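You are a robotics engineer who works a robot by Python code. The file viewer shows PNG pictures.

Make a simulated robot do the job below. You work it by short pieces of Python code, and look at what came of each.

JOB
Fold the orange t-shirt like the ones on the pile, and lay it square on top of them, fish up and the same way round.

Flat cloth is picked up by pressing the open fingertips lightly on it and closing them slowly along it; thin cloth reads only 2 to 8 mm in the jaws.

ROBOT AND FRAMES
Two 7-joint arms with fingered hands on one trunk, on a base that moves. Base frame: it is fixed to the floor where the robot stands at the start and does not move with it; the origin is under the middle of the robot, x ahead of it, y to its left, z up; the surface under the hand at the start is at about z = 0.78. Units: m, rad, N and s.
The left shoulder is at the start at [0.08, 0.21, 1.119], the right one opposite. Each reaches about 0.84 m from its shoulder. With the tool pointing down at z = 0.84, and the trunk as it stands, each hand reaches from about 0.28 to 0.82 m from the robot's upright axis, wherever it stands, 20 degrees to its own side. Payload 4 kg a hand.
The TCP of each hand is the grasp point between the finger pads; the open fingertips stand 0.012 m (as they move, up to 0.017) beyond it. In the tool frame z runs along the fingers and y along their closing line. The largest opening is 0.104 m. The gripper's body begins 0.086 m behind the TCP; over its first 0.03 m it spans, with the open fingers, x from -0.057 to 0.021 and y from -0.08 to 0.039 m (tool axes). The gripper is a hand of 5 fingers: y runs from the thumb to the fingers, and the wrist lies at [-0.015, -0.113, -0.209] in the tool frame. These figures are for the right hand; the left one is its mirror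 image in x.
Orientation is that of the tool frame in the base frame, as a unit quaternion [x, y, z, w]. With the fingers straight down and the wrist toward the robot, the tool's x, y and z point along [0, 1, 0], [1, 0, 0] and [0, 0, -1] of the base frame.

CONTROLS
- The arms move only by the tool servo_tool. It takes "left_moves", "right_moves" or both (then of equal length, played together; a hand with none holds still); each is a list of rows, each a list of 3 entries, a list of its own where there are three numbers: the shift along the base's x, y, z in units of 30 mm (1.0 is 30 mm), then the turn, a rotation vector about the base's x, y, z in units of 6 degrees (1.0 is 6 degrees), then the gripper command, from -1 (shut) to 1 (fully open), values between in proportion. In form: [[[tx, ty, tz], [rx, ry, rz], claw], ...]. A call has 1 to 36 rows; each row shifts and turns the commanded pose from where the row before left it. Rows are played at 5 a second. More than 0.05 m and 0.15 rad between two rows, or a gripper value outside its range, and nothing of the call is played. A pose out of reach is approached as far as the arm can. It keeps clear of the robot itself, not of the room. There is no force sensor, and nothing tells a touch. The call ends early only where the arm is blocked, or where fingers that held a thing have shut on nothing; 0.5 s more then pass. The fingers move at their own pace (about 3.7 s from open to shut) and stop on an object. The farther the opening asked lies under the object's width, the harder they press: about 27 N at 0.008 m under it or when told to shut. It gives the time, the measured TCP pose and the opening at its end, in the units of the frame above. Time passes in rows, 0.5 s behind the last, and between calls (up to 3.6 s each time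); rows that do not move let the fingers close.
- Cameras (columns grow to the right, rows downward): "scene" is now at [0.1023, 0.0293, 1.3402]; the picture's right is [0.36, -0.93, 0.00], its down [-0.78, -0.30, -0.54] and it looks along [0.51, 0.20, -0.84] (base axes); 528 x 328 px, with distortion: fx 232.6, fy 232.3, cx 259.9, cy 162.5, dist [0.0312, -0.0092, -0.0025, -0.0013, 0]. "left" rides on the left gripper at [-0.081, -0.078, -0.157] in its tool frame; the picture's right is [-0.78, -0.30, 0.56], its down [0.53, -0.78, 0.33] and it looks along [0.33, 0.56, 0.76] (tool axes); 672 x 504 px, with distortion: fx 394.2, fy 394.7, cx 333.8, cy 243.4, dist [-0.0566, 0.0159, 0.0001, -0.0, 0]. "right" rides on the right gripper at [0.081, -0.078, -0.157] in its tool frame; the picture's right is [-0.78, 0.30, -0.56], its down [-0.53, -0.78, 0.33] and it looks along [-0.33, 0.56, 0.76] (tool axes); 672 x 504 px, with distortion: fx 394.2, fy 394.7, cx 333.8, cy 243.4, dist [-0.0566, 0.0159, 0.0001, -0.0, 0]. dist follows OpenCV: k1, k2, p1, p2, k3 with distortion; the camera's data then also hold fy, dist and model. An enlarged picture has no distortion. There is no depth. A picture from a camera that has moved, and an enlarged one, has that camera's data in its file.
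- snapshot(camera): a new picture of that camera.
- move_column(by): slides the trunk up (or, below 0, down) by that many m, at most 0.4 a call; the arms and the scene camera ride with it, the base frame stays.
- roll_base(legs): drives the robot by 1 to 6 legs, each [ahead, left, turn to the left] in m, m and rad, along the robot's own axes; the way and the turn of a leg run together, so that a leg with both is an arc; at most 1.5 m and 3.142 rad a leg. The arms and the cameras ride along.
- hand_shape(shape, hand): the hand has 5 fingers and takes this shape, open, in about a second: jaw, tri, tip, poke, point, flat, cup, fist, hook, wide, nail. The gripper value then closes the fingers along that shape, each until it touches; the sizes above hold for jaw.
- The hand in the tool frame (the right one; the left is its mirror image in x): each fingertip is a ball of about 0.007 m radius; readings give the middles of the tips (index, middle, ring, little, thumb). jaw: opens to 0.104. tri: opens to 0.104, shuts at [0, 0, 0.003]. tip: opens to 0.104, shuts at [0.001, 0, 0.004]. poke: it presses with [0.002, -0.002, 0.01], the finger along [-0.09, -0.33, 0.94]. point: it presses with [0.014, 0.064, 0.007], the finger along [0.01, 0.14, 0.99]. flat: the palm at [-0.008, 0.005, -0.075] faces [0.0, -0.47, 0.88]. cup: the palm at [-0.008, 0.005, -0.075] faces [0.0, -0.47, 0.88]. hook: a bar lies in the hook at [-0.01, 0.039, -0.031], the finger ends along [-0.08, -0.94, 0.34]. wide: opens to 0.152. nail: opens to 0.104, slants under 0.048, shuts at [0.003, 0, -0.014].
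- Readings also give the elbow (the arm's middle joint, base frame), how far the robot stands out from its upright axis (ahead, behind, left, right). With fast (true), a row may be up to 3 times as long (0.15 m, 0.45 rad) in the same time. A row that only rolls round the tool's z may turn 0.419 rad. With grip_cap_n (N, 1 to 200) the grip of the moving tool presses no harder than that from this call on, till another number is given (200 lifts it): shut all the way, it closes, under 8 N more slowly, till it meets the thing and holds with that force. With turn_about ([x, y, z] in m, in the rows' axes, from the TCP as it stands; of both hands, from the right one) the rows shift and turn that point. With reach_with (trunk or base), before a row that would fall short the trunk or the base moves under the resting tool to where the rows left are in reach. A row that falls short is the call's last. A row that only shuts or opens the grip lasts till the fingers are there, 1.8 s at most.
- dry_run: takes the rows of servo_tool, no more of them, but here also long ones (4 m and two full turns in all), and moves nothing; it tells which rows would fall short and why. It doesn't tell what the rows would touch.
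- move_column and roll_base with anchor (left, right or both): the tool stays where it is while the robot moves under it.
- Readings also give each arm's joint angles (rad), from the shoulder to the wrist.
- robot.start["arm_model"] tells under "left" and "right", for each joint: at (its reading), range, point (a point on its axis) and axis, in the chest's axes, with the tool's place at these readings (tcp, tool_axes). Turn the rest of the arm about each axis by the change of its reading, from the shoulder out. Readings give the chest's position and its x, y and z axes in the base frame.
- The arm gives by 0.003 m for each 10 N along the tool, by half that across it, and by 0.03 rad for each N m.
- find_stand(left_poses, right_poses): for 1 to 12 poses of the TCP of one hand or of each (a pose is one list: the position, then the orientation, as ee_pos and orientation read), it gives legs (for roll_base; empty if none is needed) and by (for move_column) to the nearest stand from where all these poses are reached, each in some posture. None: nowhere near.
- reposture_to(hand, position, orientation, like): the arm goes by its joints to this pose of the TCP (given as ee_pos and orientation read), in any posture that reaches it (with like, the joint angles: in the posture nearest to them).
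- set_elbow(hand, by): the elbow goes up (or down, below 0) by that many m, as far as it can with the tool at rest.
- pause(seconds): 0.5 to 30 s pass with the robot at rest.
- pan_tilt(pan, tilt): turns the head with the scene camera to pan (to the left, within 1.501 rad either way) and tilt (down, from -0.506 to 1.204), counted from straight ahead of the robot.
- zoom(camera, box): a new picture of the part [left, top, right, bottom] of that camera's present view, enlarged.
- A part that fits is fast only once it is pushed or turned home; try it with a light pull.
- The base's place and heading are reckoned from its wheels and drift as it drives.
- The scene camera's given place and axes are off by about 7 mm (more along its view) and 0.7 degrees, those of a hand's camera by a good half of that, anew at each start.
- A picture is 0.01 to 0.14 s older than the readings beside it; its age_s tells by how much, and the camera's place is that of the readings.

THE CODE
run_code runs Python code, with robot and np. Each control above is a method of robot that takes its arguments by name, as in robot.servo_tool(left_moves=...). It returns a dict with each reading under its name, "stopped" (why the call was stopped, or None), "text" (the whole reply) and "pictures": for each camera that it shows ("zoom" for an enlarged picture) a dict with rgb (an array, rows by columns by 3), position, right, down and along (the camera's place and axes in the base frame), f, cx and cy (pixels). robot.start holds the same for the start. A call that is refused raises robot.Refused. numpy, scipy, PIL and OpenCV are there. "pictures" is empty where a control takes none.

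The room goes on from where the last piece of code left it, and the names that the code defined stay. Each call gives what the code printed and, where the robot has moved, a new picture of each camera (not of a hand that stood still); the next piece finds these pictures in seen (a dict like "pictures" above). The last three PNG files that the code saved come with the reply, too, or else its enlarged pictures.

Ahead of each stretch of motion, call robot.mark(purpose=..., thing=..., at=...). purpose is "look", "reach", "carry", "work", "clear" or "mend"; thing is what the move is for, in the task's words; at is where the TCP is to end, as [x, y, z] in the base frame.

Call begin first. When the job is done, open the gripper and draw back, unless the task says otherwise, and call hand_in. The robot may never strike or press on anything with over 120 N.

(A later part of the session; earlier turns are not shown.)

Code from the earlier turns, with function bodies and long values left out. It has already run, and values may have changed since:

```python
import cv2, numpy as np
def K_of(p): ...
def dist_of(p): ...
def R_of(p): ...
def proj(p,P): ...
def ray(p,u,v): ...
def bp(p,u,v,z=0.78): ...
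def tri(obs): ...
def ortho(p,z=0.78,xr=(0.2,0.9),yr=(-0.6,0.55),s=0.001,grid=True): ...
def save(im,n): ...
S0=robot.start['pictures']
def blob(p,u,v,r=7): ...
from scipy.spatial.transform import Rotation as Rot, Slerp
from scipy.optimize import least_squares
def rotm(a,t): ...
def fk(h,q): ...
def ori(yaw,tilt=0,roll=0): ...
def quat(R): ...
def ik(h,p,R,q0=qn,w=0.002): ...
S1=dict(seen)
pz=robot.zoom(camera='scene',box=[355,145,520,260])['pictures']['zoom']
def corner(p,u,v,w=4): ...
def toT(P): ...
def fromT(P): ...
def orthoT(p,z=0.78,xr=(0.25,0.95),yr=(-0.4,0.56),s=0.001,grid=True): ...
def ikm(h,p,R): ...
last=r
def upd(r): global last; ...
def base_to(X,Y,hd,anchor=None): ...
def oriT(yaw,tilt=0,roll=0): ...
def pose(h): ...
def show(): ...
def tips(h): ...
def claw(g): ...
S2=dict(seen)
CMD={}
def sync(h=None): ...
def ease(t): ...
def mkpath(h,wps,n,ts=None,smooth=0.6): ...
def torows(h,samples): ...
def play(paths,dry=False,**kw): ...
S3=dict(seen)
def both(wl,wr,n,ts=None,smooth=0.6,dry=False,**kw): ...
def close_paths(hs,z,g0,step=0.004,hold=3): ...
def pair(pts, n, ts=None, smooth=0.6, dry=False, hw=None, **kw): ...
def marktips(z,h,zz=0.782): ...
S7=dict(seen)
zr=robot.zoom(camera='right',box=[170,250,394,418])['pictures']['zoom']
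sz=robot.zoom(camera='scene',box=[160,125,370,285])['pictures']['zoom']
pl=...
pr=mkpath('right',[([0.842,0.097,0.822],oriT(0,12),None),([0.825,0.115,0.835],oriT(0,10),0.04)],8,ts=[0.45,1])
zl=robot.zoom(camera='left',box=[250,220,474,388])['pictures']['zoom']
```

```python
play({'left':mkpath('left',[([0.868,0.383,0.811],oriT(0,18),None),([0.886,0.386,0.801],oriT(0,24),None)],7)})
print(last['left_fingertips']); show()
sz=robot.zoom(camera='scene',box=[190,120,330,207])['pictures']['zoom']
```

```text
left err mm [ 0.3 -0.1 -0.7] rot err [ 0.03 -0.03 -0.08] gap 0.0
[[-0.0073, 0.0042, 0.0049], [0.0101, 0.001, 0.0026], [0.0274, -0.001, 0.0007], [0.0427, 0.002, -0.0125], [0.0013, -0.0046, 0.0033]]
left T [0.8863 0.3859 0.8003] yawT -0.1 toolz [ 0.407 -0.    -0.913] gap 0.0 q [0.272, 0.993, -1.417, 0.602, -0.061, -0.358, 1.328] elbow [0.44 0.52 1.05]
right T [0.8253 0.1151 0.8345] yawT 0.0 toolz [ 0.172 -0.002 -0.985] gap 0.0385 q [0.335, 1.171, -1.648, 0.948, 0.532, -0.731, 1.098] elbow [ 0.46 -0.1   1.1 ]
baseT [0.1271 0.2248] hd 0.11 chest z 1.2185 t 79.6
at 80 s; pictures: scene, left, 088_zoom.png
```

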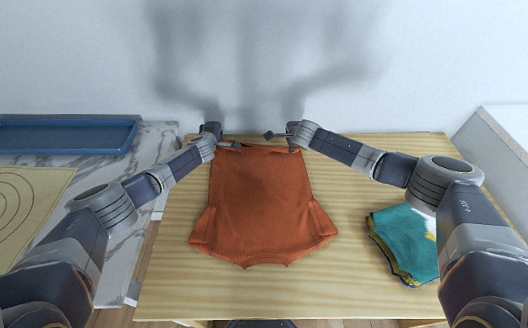

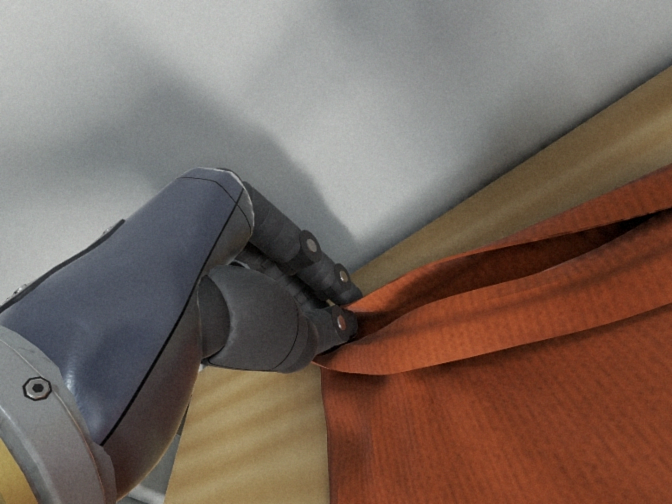

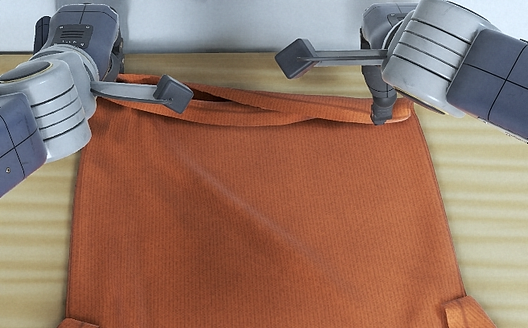

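```python
S11=dict(seen)
rp=robot.snapshot(camera='right')['pictures']['right']
zr=robot.zoom(camera='right',box=[140,240,404,438])['pictures']['zoom']
zl=robot.zoom(camera='left',box=[270,230,494,398])['pictures']['zoom']
sz=robot.zoom(camera='scene',box=[255,130,325,174])['pictures']['zoom']
save(marktips(zr,'right',0.785),'r.png'); save(zl['rgb'],'l.png'); save(sz['rgb'],'s.png')
```

```text
at 80 s; pictures: r.png, l.png, s.png
```

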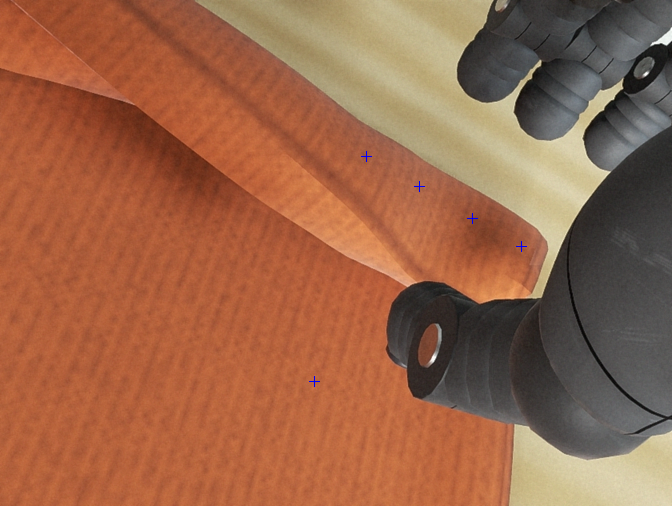

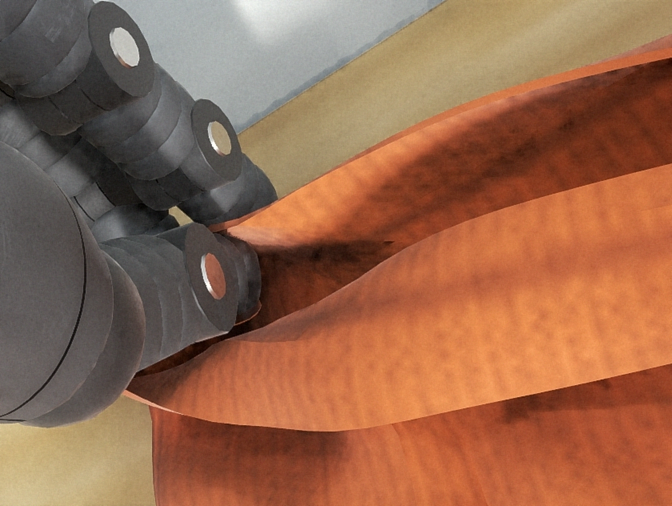

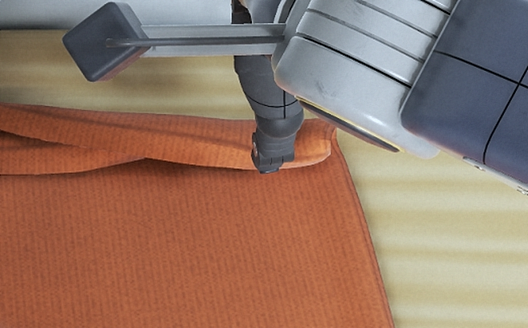

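```python
pl=mkpath('left',[([0.888,0.386,0.803],oriT(0,24),0.016),([0.878,0.386,0.828],oriT(0,14),0.02),([0.835,0.378,0.84],oriT(0,3),0.018)],11,ts=[0.3,0.62,1],smooth=0.3)
pr=mkpath('right',[([0.815,0.10,0.835],oriT(0,3),0.018)],11)
play({'left':pl,'right':pr})
S12=dict(seen)
sz=robot.zoom(camera='scene',box=[195,120,325,201])['pictures']['zoom']
save(sz['rgb'],'s.png'); save(orthoT(S12['left'],0.787,(0.74,0.95),(0.15,0.47),0.0004),'l.png'); save(orthoT(S12['right'],0.787,(0.74,0.95),(0.02,0.34),0.0004),'r.png')
```

```text
left err mm [ 0.7 -0.  -1. ] rot err [-0.01  0.08  0.14] gap 0.0185
right err mm [ 0.8 -0.2 -0.5] rot err [ 0.   -0.08  0.14] gap 0.0192
at 82 s; pictures: scene, right, left, s.png, l.png, r.png
```

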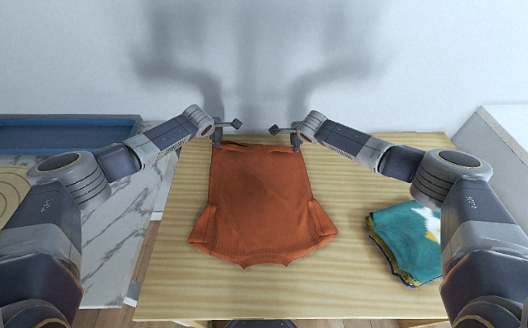

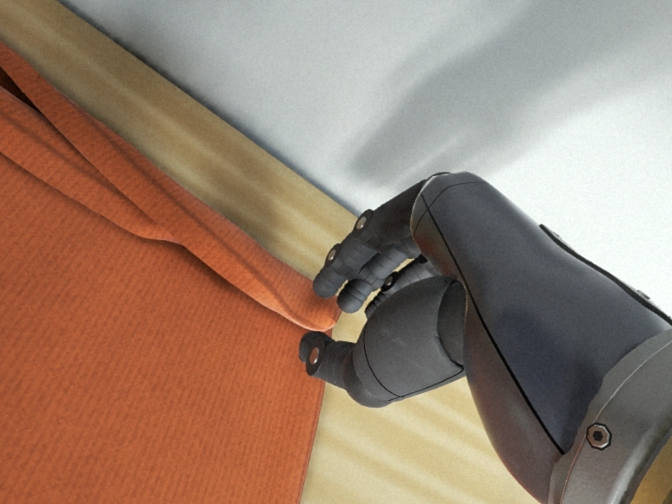

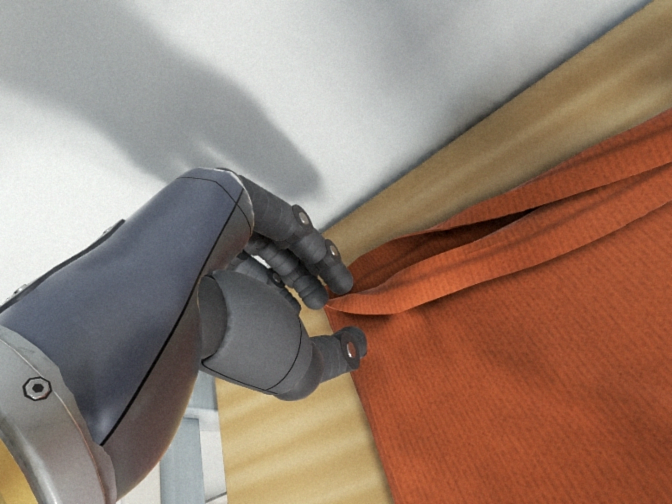

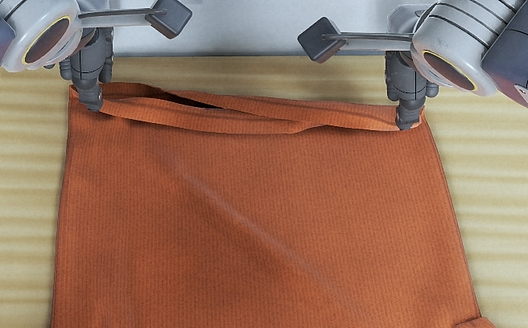

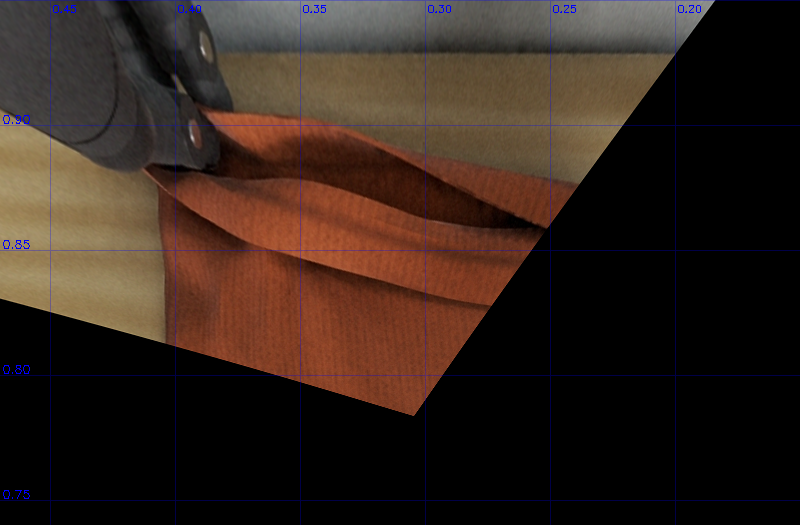

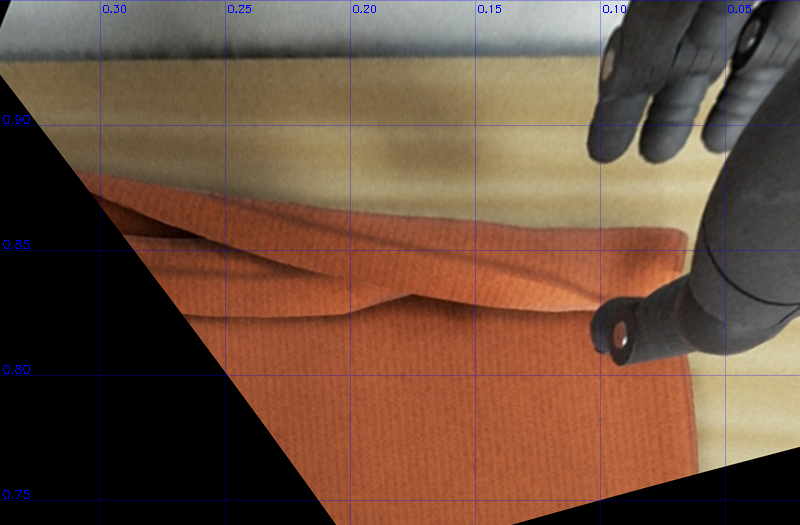

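```python
S12=dict(seen)
zl=robot.zoom(camera='left',box=[280,170,620,425])['pictures']['zoom']
save(zl['rgb'],'s.png'); save(orthoT(S12['left'],0.787,(0.74,0.95),(0.15,0.47),0.0004),'l.png'); save(orthoT(S12['right'],0.787,(0.74,0.95),(0.02,0.34),0.0004),'r.png')
```

```text
at 82 s; pictures: s.png, l.png, r.png
```

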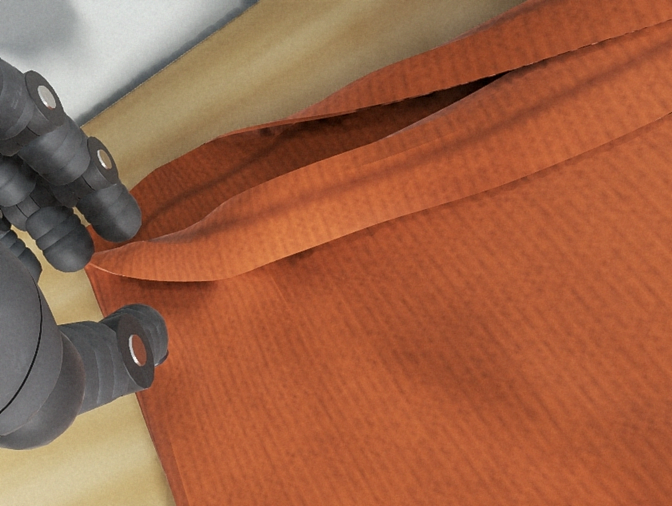

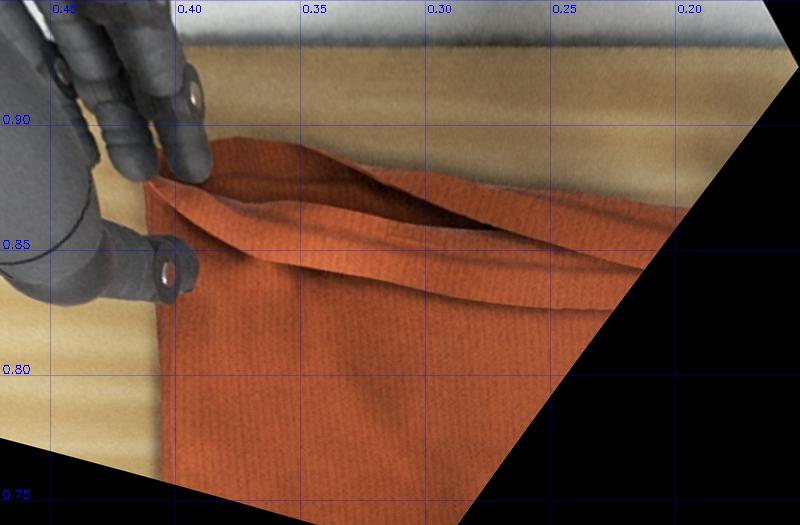

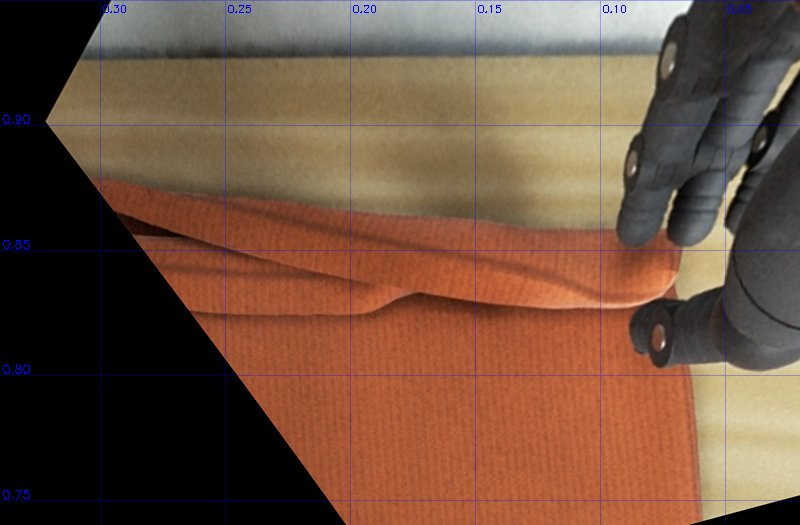

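```python
robot.mark(purpose='mend',thing='orange t-shirt, turned hem',at=fromT([0.85,0.23,0.792]).tolist())
def spread(h,thumb,yaw,g0,g1,n,z=0.7918,dh=0.004):
    d=np.array([np.cos(np.radians(yaw)),np.sin(np.radians(yaw)),0]); out=[]
    for g in np.linspace(g0,g1,n+1):
        P=np.array([thumb[0],thumb[1],z])+d*(g/2+0.008)
        out.append((fromT(P),oriT(yaw,np.degrees(dh/(g+0.015))),claw(g)))
    return out
sl=spread('left',(0.806,0.345),0,0.018,0.076,15); sr=spread('right',(0.790,0.112),0,0.018,0.088,15)
dl=mkpath('left',[(toT(sl[0][0])+[0,0,0.02],sl[0][1],None),(toT(sl[0][0]),sl[0][1],None)],8,ts=[0.6,1])
dr=mkpath('right',[(toT(sr[0][0])+[0,0,0.02],sr[0][1],None),(toT(sr[0][0]),sr[0][1],None)],8,ts=[0.6,1])
play({'left':dl+sl,'right':dr+sr})
print(np.round(tips('left'),4),np.round(tips('right'),4))
sz=robot.zoom(camera='scene',box=[195,120,325,201])['pictures']['zoom']
```

```text
left err mm [ 0.5 -0.7  1.5] rot err [-0.11  0.16 -0.03] gap 0.0773
right err mm [ 0.1 -1.1  1.4] rot err [-0.05  0.11  0.14] gap 0.0886
[[0.8974 0.3384 0.791 ]
 [0.8975 0.3561 0.7914]
 [0.8979 0.3715 0.7954]
 [0.8948 0.3859 0.8084]
 [0.8037 0.3443 0.7884]] [[0.8926 0.1168 0.7909]
 [0.8932 0.1001 0.7911]
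 [0.8933 0.0824 0.7952]
 [0.8928 0.0673 0.8107]
 [0.7884 0.1103 0.789 ]]
at 88 s; pictures: scene, right, left, 099_zoom.png
```

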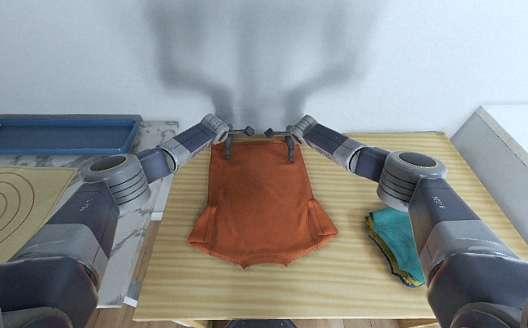

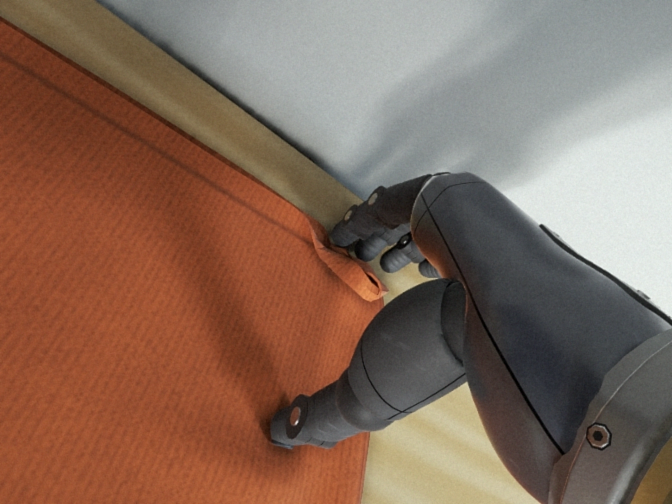

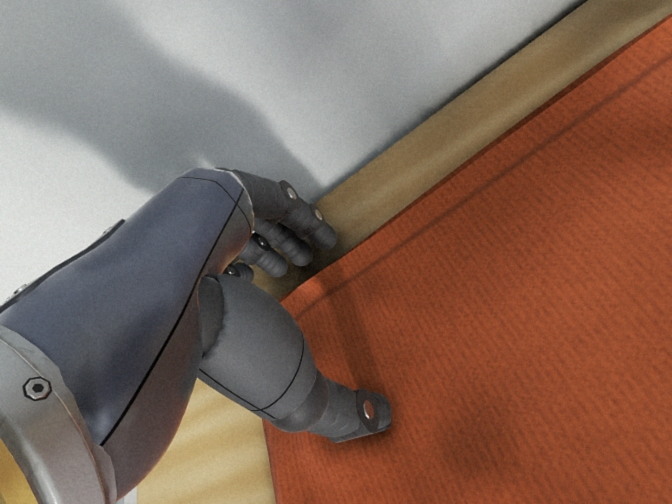

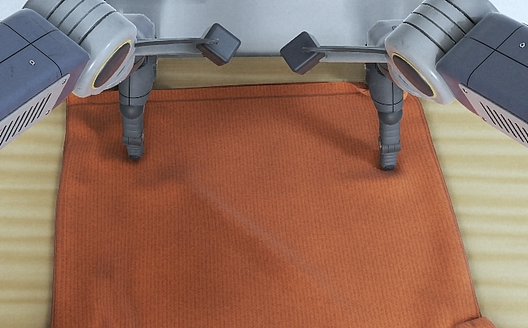

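```python
def corrected(p,x):
    q=dict(p); R=R_of(p); dR=Rot.from_rotvec(x[3:]).as_matrix()
    q['position']=np.array(p['position'])+R.T@x[:3]; Rn=dR@R
    q['right'],q['down'],q['along']=Rn
    return q
def refine_corner(p,P,w=4):
    return proj(p,P)[0]
# dense alignment on the flat shirt (table plane z0) between views taken before it was touched
views=[('left',S0['left']),('left',S2['left']),('left',S3['left']),('right',S0['right']),('right',S1['right']),('right',S2['right']),('right',S3['right']),('scene',S2['sz']),('scene',S1['scene'])]
feat={'hemL':(0.367,0.372),'hemR':(0.365,0.005),'apL':(0.658,0.373),'apR':(0.654,0.005),'cL':(0.863,0.246),'cR':(0.860,0.130),'eye':(0.694,0.242),'tail':(0.686,0.13),'fin':(0.735,0.196),'tipL':(0.743,0.470),'tipR':(0.741,-0.092)}
def patch(p,c,r,s=0.0005):
    im=orthoT(p,0.782,(c[0]-r,c[0]+r-1e-9),(c[1]-r,c[1]+r-1e-9),s,False).astype(np.float32)
    return im
def feat_img(im):
    t=im.sum(2)+1; return cv2.GaussianBlur((im[...,1]/t).astype(np.float32),(0,0),1.5), cv2.GaussianBlur(np.log(t).astype(np.float32),(0,0),1.5)
obs=[]
for n,c in feat.items():
    ref=S2['sz']; T=patch(ref,(c[0]+0.007,c[1]+0.003),0.02); Tg=feat_img(T)[0 if n!='eye' else 1]
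    for i,(cam,p) in enumerate(views):
        I=patch(p,c,0.04)
        if (I.sum(2)<5).mean()>0.15: continue
        res=cv2.matchTemplate(feat_img(I)[0 if n!='eye' else 1],Tg,cv2.TM_CCOEFF_NORMED); _,mx,_,loc=cv2.minMaxLoc(res)
        if mx<0.93: continue
        X=c[0]+0.04-(loc[1]*0.0005+0.02); Y=c[1]+0.04-(loc[0]*0.0005+0.02)
        obs.append((n,i,proj(p,fromT([X,Y,0.782]))[0],(X,Y),mx))
names=list(feat); ci={'left':0,'right':1,'scene':2}
def resid(v):
    cx=v[:18].reshape(3,6); P=v[18:].reshape(-1,2); r=[]
    for n,i,uv,_,_ in obs:
        cam,p=views[i]; q=corrected(p,cx[ci[cam]]); k=names.index(n)
        r+=list((bp(q,uv[0],uv[1],0.782)[:2]-fromT([P[k,0],P[k,1],0])[:2])/0.001)
    sg=np.array([[0.0025]*3+[0.004]*3,[0.0025]*3+[0.004]*3,[0.005]*3+[0.008]*3])
    return np.r_[r,(cx/sg).ravel()]
v0=np.r_[np.zeros(18),np.array(list(feat.values())).ravel()]
sol=least_squares(resid,v0,loss='soft_l1'); CX=sol.x[:18].reshape(3,6)
print(len(obs),np.round(CX,4),np.std(sol.fun[:-18])); print(dict(zip(names,np.round(sol.x[18:].reshape(-1,2),4).tolist())))
def C(p,cam): return corrected(p,CX[ci[cam]])
```

```text
56 [[-0.0013  0.0018 -0.0045  0.0043 -0.0019  0.0011]
 [ 0.0007 -0.0006 -0.006  -0.0004  0.0035 -0.004 ]
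 [-0.0018  0.0067 -0.0115  0.0011 -0.0029 -0.0081]] 0.5822531952688156
{'hemL': [0.3657, 0.3774], 'hemR': [0.3589, 0.0085], 'apL': [0.6572, 0.3755], 'apR': [0.6485, 0.0061], 'cL': [0.8618, 0.246], 'cR': [0.8574, 0.1292], 'eye': [0.6921, 0.2434], 'tail': [0.6827, 0.1312], 'fin': [0.7324, 0.1971], 'tipL': [0.744, 0.4724], 'tipR': [0.7355, -0.0923]}
at 88 s; pictures: none, as the robot has not moved
```

```python
def best_z(pa,pb,box,zs):
    out=[]
    for z in zs:
        A=orthoT(pa,z,box[0],box[1],0.001,False).astype(np.float32)[...,0]; B=orthoT(pb,z,box[0],box[1],0.001,False).astype(np.float32)[...,0]
        A=cv2.GaussianBlur(A,(0,0),2);B=cv2.GaussianBlur(B,(0,0),2)
        m=15; res=cv2.matchTemplate(A,B[m:-m,m:-m],cv2.TM_CCOEFF_NORMED); _,mx,_,loc=cv2.minMaxLoc(res)
        out.append((round(z,3),round(mx,3),loc[0]-m,loc[1]-m))
    return out
box=((0.42,0.62),(-0.33,-0.17))
print(best_z(C(pz,'scene'),C(S2['sz'],'scene'),box,np.arange(0.82,0.87,0.005)))
print(best_z(C(S7['right'],'right'),C(S2['sz'],'scene'),box,np.arange(0.82,0.87,0.005)))
save(orthoT(C(pz,'scene'),0.845,(0.33,0.66),(-0.40,-0.03),0.0005),'a.png')
save(orthoT(C(S2['sz'],'scene'),0.845,(0.33,0.66),(-0.40,-0.03),0.0005),'b.png')
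save(orthoT(C(S7['right'],'right'),0.845,(0.33,0.66),(-0.40,-0.03),0.0005),'c.png')
```

```text
[(np.float64(0.82), 0.999, -3, 1), (np.float64(0.825), 0.999, -2, 1), (np.float64(0.83), 0.999, -1, 1), (np.float64(0.835), 0.999, 0, 1), (np.float64(0.84), 0.999, 1, 2), (np.float64(0.845), 0.999, 2, 2), (np.float64(0.85), 0.999, 3, 2), (np.float64(0.855), 0.998, 4, 3), (np.float64(0.86), 0.998, 5, 3), (np.float64(0.865), 0.998, 5, 3), (np.float64(0.87), 0.997, 6, 3)]
[(np.float64(0.82), 0.957, 0, 4), (np.float64(0.825), 0.932, 0, 3), (np.float64(0.83), 0.901, -1, 1), (np.float64(0.835), 0.863, -1, 0), (np.float64(0.84), 0.824, -1, -1), (np.float64(0.845), 0.784, -2, -3), (np.float64(0.85), 0.744, -2, -4), (np.float64(0.855), 0.707, -2, -5), (np.float64(0.86), 0.675, -3, -7), (np.float64(0.865), 0.645, -3, -8), (np.float64(0.87), 0.615, -4, -9)]
at 88 s; pictures: a.png, b.png, c.png
```

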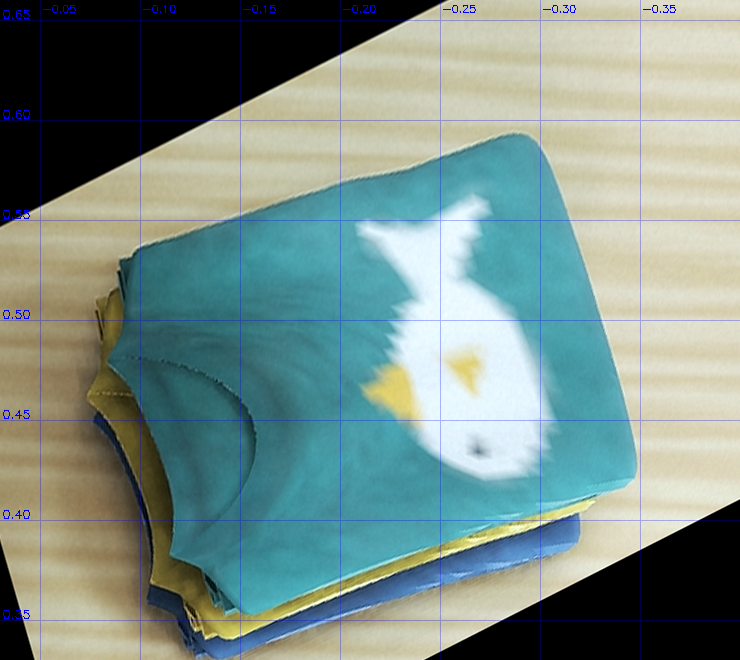

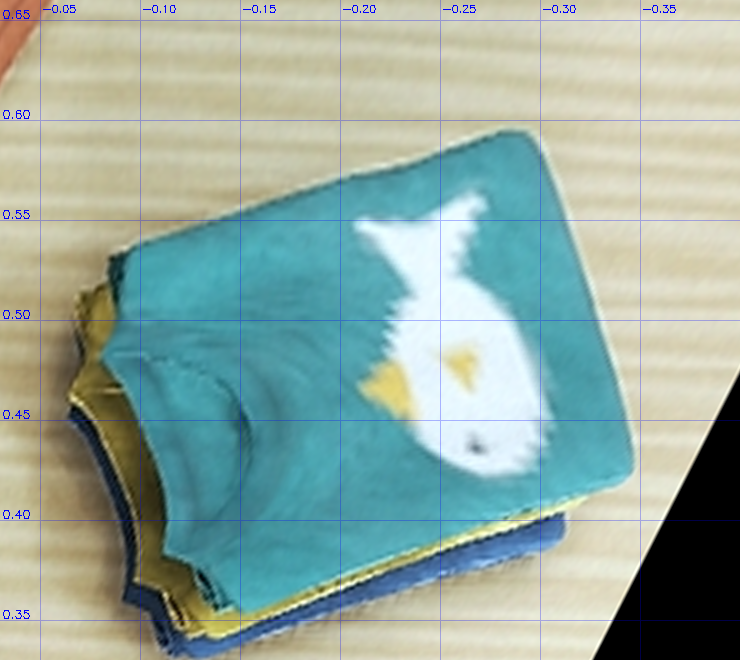

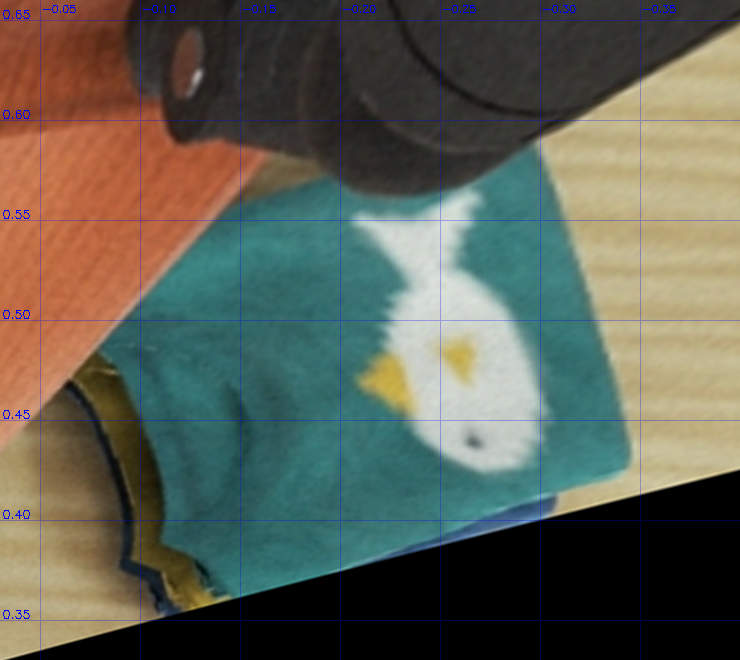

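```python
def top(box=(150,125,380,305),z=0.784,xr=(0.3,0.95),yr=(-0.12,0.56),s=0.0008,name='top.png'):
    p=C(robot.zoom(camera='scene',box=list(box))['pictures']['zoom'],'scene'); save(orthoT(p,z,xr,yr,s),name); return p
p=top()
```

```text
at 88 s; pictures: top.png
```

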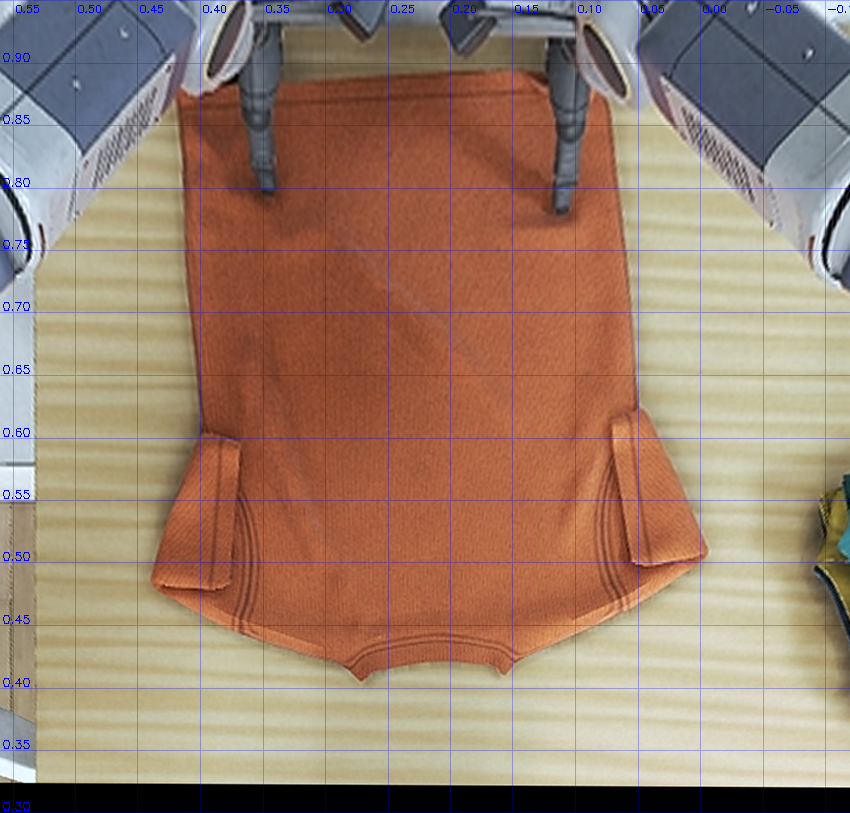

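```python
a=robot.zoom(camera='left',box=[220,380,385,504])['pictures']['zoom']
b=robot.zoom(camera='right',box=[290,190,440,302])['pictures']['zoom']
c=robot.zoom(camera='scene',box=[180,190,268,260])['pictures']['zoom']
```

```text
at 88 s; pictures: 102_zoom.png, 103_zoom.png, 104_zoom.png
```

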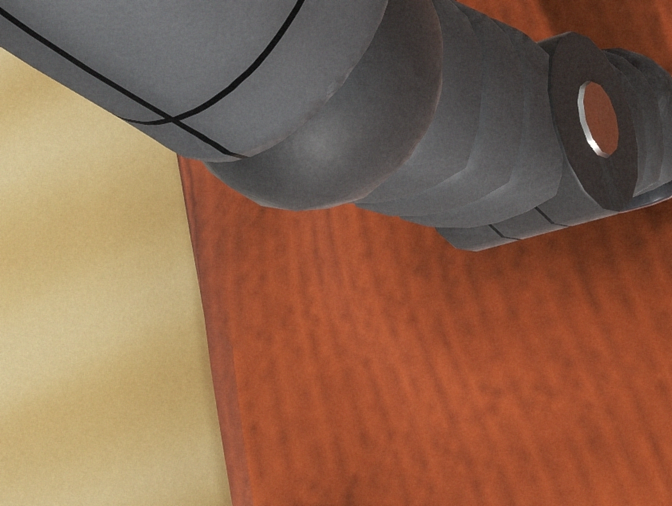

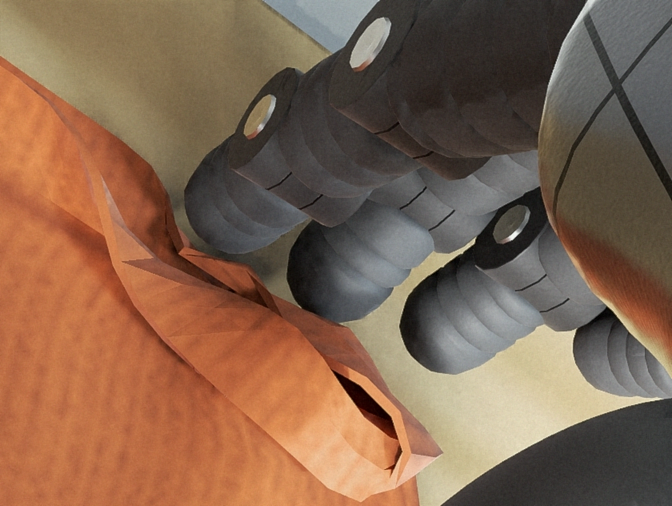

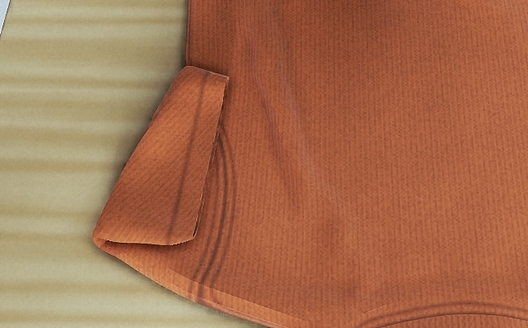

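```python
robot.mark(purpose='mend',thing='orange t-shirt, turned sleeves',at=fromT([0.51,0.365,0.792]).tolist())
PL=toT(CMD['left'][0]);PR=toT(CMD['right'][0])
wl=[(PL+[0.002,0,0.03],oriT(0,3),None),([0.79,0.352,0.87],oriT(-15,0),0.06),([0.58,0.365,0.86],oriT(-85,0),0.025),([0.508,0.365,0.818],oriT(-102,-4),0.013)]
wr=[(PR+[0.006,0,0.03],oriT(0,3),None),([0.79,0.11,0.87],oriT(15,0),0.07),([0.59,0.075,0.86],oriT(87,0),0.025),([0.527,0.068,0.818],oriT(105,-4),0.013)]
both(wl,wr,24,ts=[0.1,0.28,0.76,1],smooth=0.3,dry=True)
```

```text
max step 0.023 rot 0.125
every row is in reach
left fingertips at the last pose, as now bent (base frame): [[0.525, 0.266, 0.811], [0.541, 0.261, 0.811], [0.557, 0.255, 0.815], [0.571, 0.251, 0.828], [0.56, 0.353, 0.819]]
right fingertips at the last pose, as now bent (base frame): [[0.518, 0.058, 0.81], [0.534, 0.061, 0.81], [0.551, 0.063, 0.814], [0.566, 0.067, 0.83], [0.54, -0.045, 0.819]]
at 88 s; pictures: scene
```

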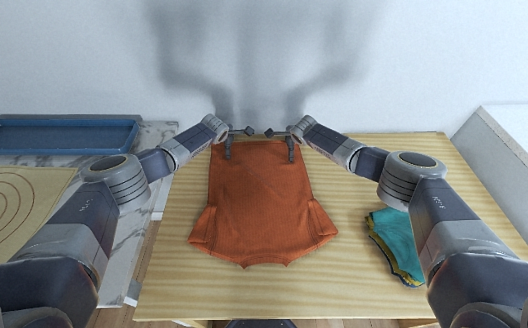

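```python
r=both(wl,wr,24,ts=[0.1,0.28,0.76,1],smooth=0.3); show()
for h in ('left','right'):
    z=C(robot.zoom(camera=h,box=[180,180,500,420])['pictures']['zoom'],h); save(marktips(z,h,0.787),h+'.png')
p=top()
```

```text
left err mm [-0.7 -0.   0. ] rot err [-0.05  0.07 -0.11] gap 0.015
right err mm [ 0.2 -0.6 -0.1] rot err [0.07 0.1  0.25] gap 0.0136
left T [0.5073 0.365  0.818 ] yawT -102.1 toolz [ 0.013  0.067 -0.998] gap 0.015 q [1.0, 1.077, -1.812, 1.621, 1.606, -1.136, -1.223] elbow [0.33 0.67 1.08]
right T [0.5272 0.0674 0.8179] yawT 105.3 toolz [ 0.017 -0.066 -0.998] gap 0.0136 q [0.967, 1.103, -1.775, 1.52, 1.679, -1.189, -1.354] elbow [ 0.34 -0.22  1.09]
baseT [0.1271 0.2248] hd 0.11 chest z 1.2191 t 93.0
at 93 s; pictures: scene, right, left, left.png, right.png, top.png
```

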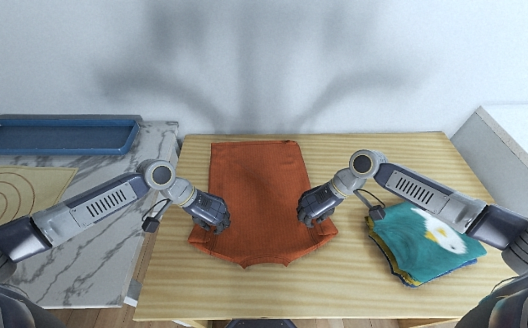

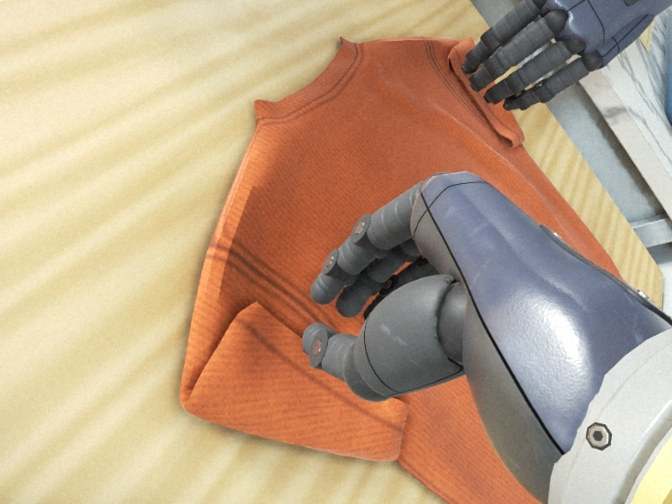

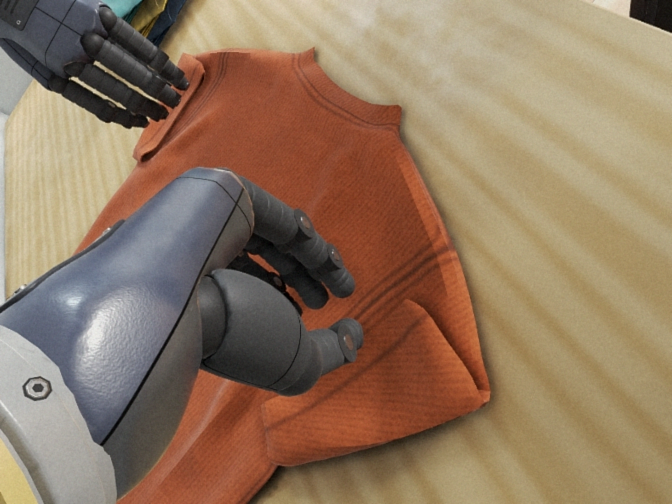

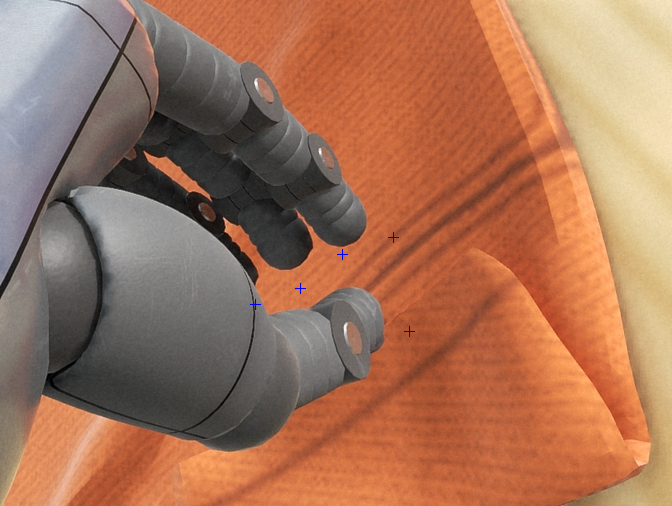

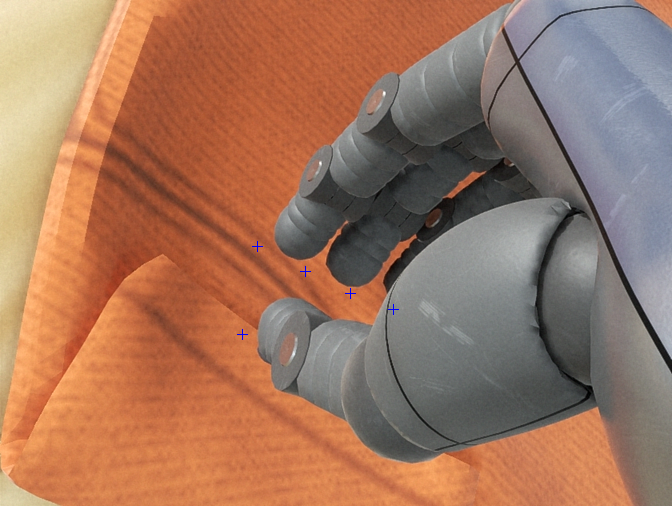

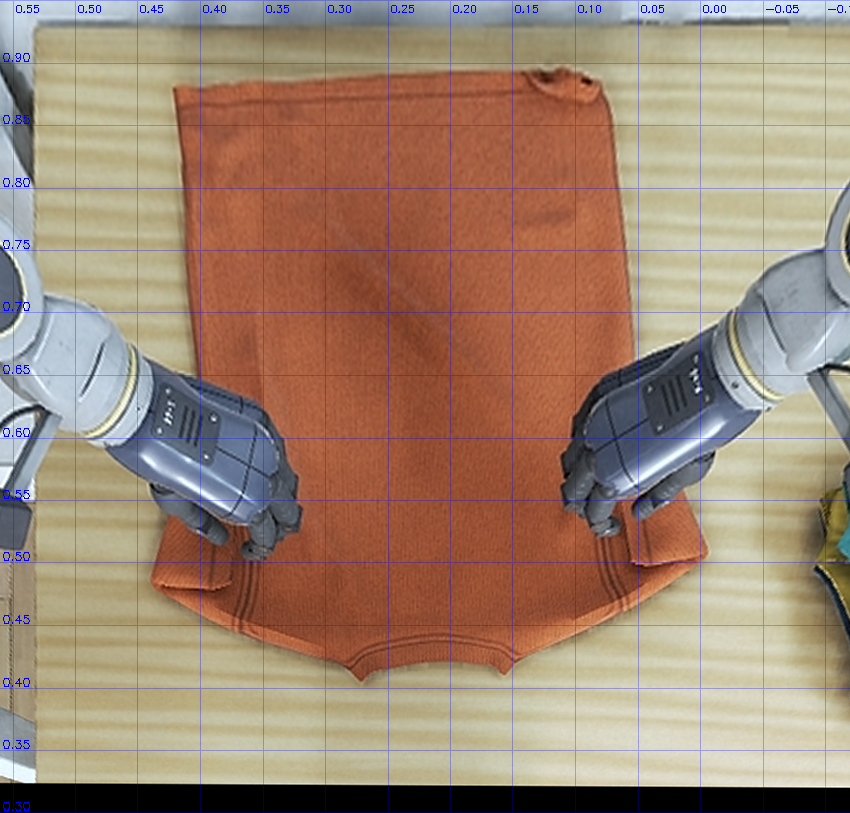

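```python
def spreadF(h,P0,yaw,g0,g1,n,z=0.792,dh=0.002):
    d=np.array([np.cos(np.radians(yaw)),np.sin(np.radians(yaw)),0]); out=[]
    for g in np.linspace(g0,g1,n+1)[1:]:
        P=np.array([P0[0],P0[1],z])-d*(g-g0)/2
        out.append((fromT(P),oriT(yaw,-np.degrees(dh/(g+0.015))),claw(g)))
    return out
dv=np.array([-0.06,0.015,0])
A=np.array([0.508,0.364,0.792]); B=np.array([0.527,0.069,0.792])
both([(A,None,None)],[(B,None,None)],4)
both([(A+dv,None,None)],[(B+dv,None,None)],7)
play({'left':spreadF('left',A+dv,-102,0.013,0.102,20),'right':spreadF('right',B+dv,105,0.013,0.102,20)})
p=top()
```

```text
left err mm [-0.2 -0.2  1.7] rot err [-0.16  0.19  0.  ] gap 0.0126
right err mm [-0.4 -0.8  1.7] rot err [0.19 0.12 0.13] gap 0.014
left err mm [ 0.7 -1.2  1.6] rot err [-0.28  0.08 -0.  ] gap 0.015
right err mm [ 0.4 -0.4  2.2] rot err [0.19 0.12 0.13] gap 0.0123
left err mm [-0.4 -0.6  1.1] rot err [-0.06 -0.19  0.11] gap 0.1026
right err mm [-0.8 -0.   0.8] rot err [0.47 0.28 0.02] gap 0.0969
at 101 s; pictures: scene, right, left, top.png
```

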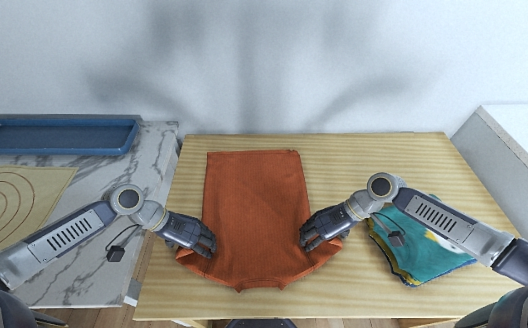

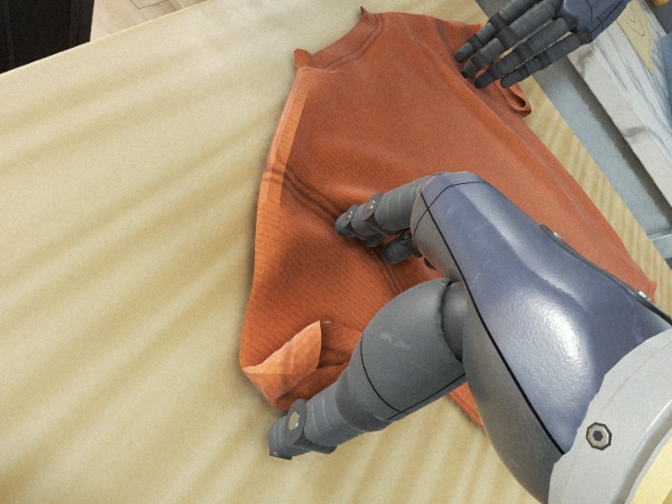

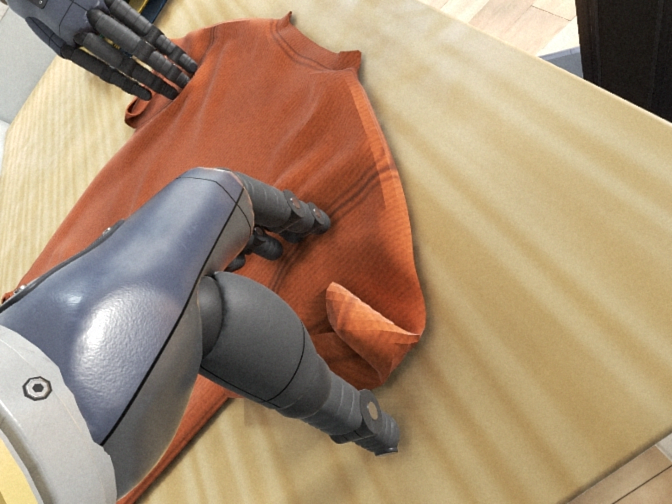

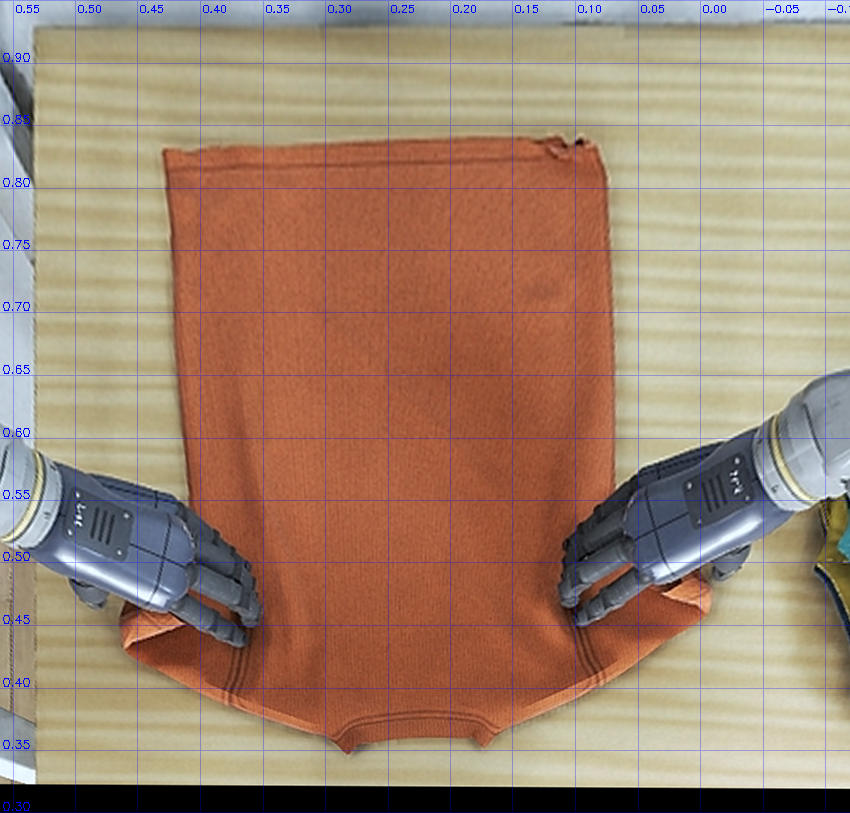

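```python
S13=dict(seen)
a=robot.zoom(camera='left',box=[220,250,470,470])['pictures']['zoom']
b=robot.zoom(camera='right',box=[210,270,500,490])['pictures']['zoom']
print(np.round(tips('left'),3),np.round(tips('right'),3))
```

```text
[[0.44  0.368 0.788]
 [0.456 0.358 0.788]
 [0.473 0.36  0.792]
 [0.487 0.361 0.81 ]
 [0.469 0.48  0.792]] [[ 0.457  0.095  0.789]
 [ 0.472  0.104  0.789]
 [ 0.49   0.104  0.792]
 [ 0.504  0.106  0.811]
 [ 0.494 -0.015  0.791]]
at 101 s; pictures: 117_zoom.png, 118_zoom.png
```

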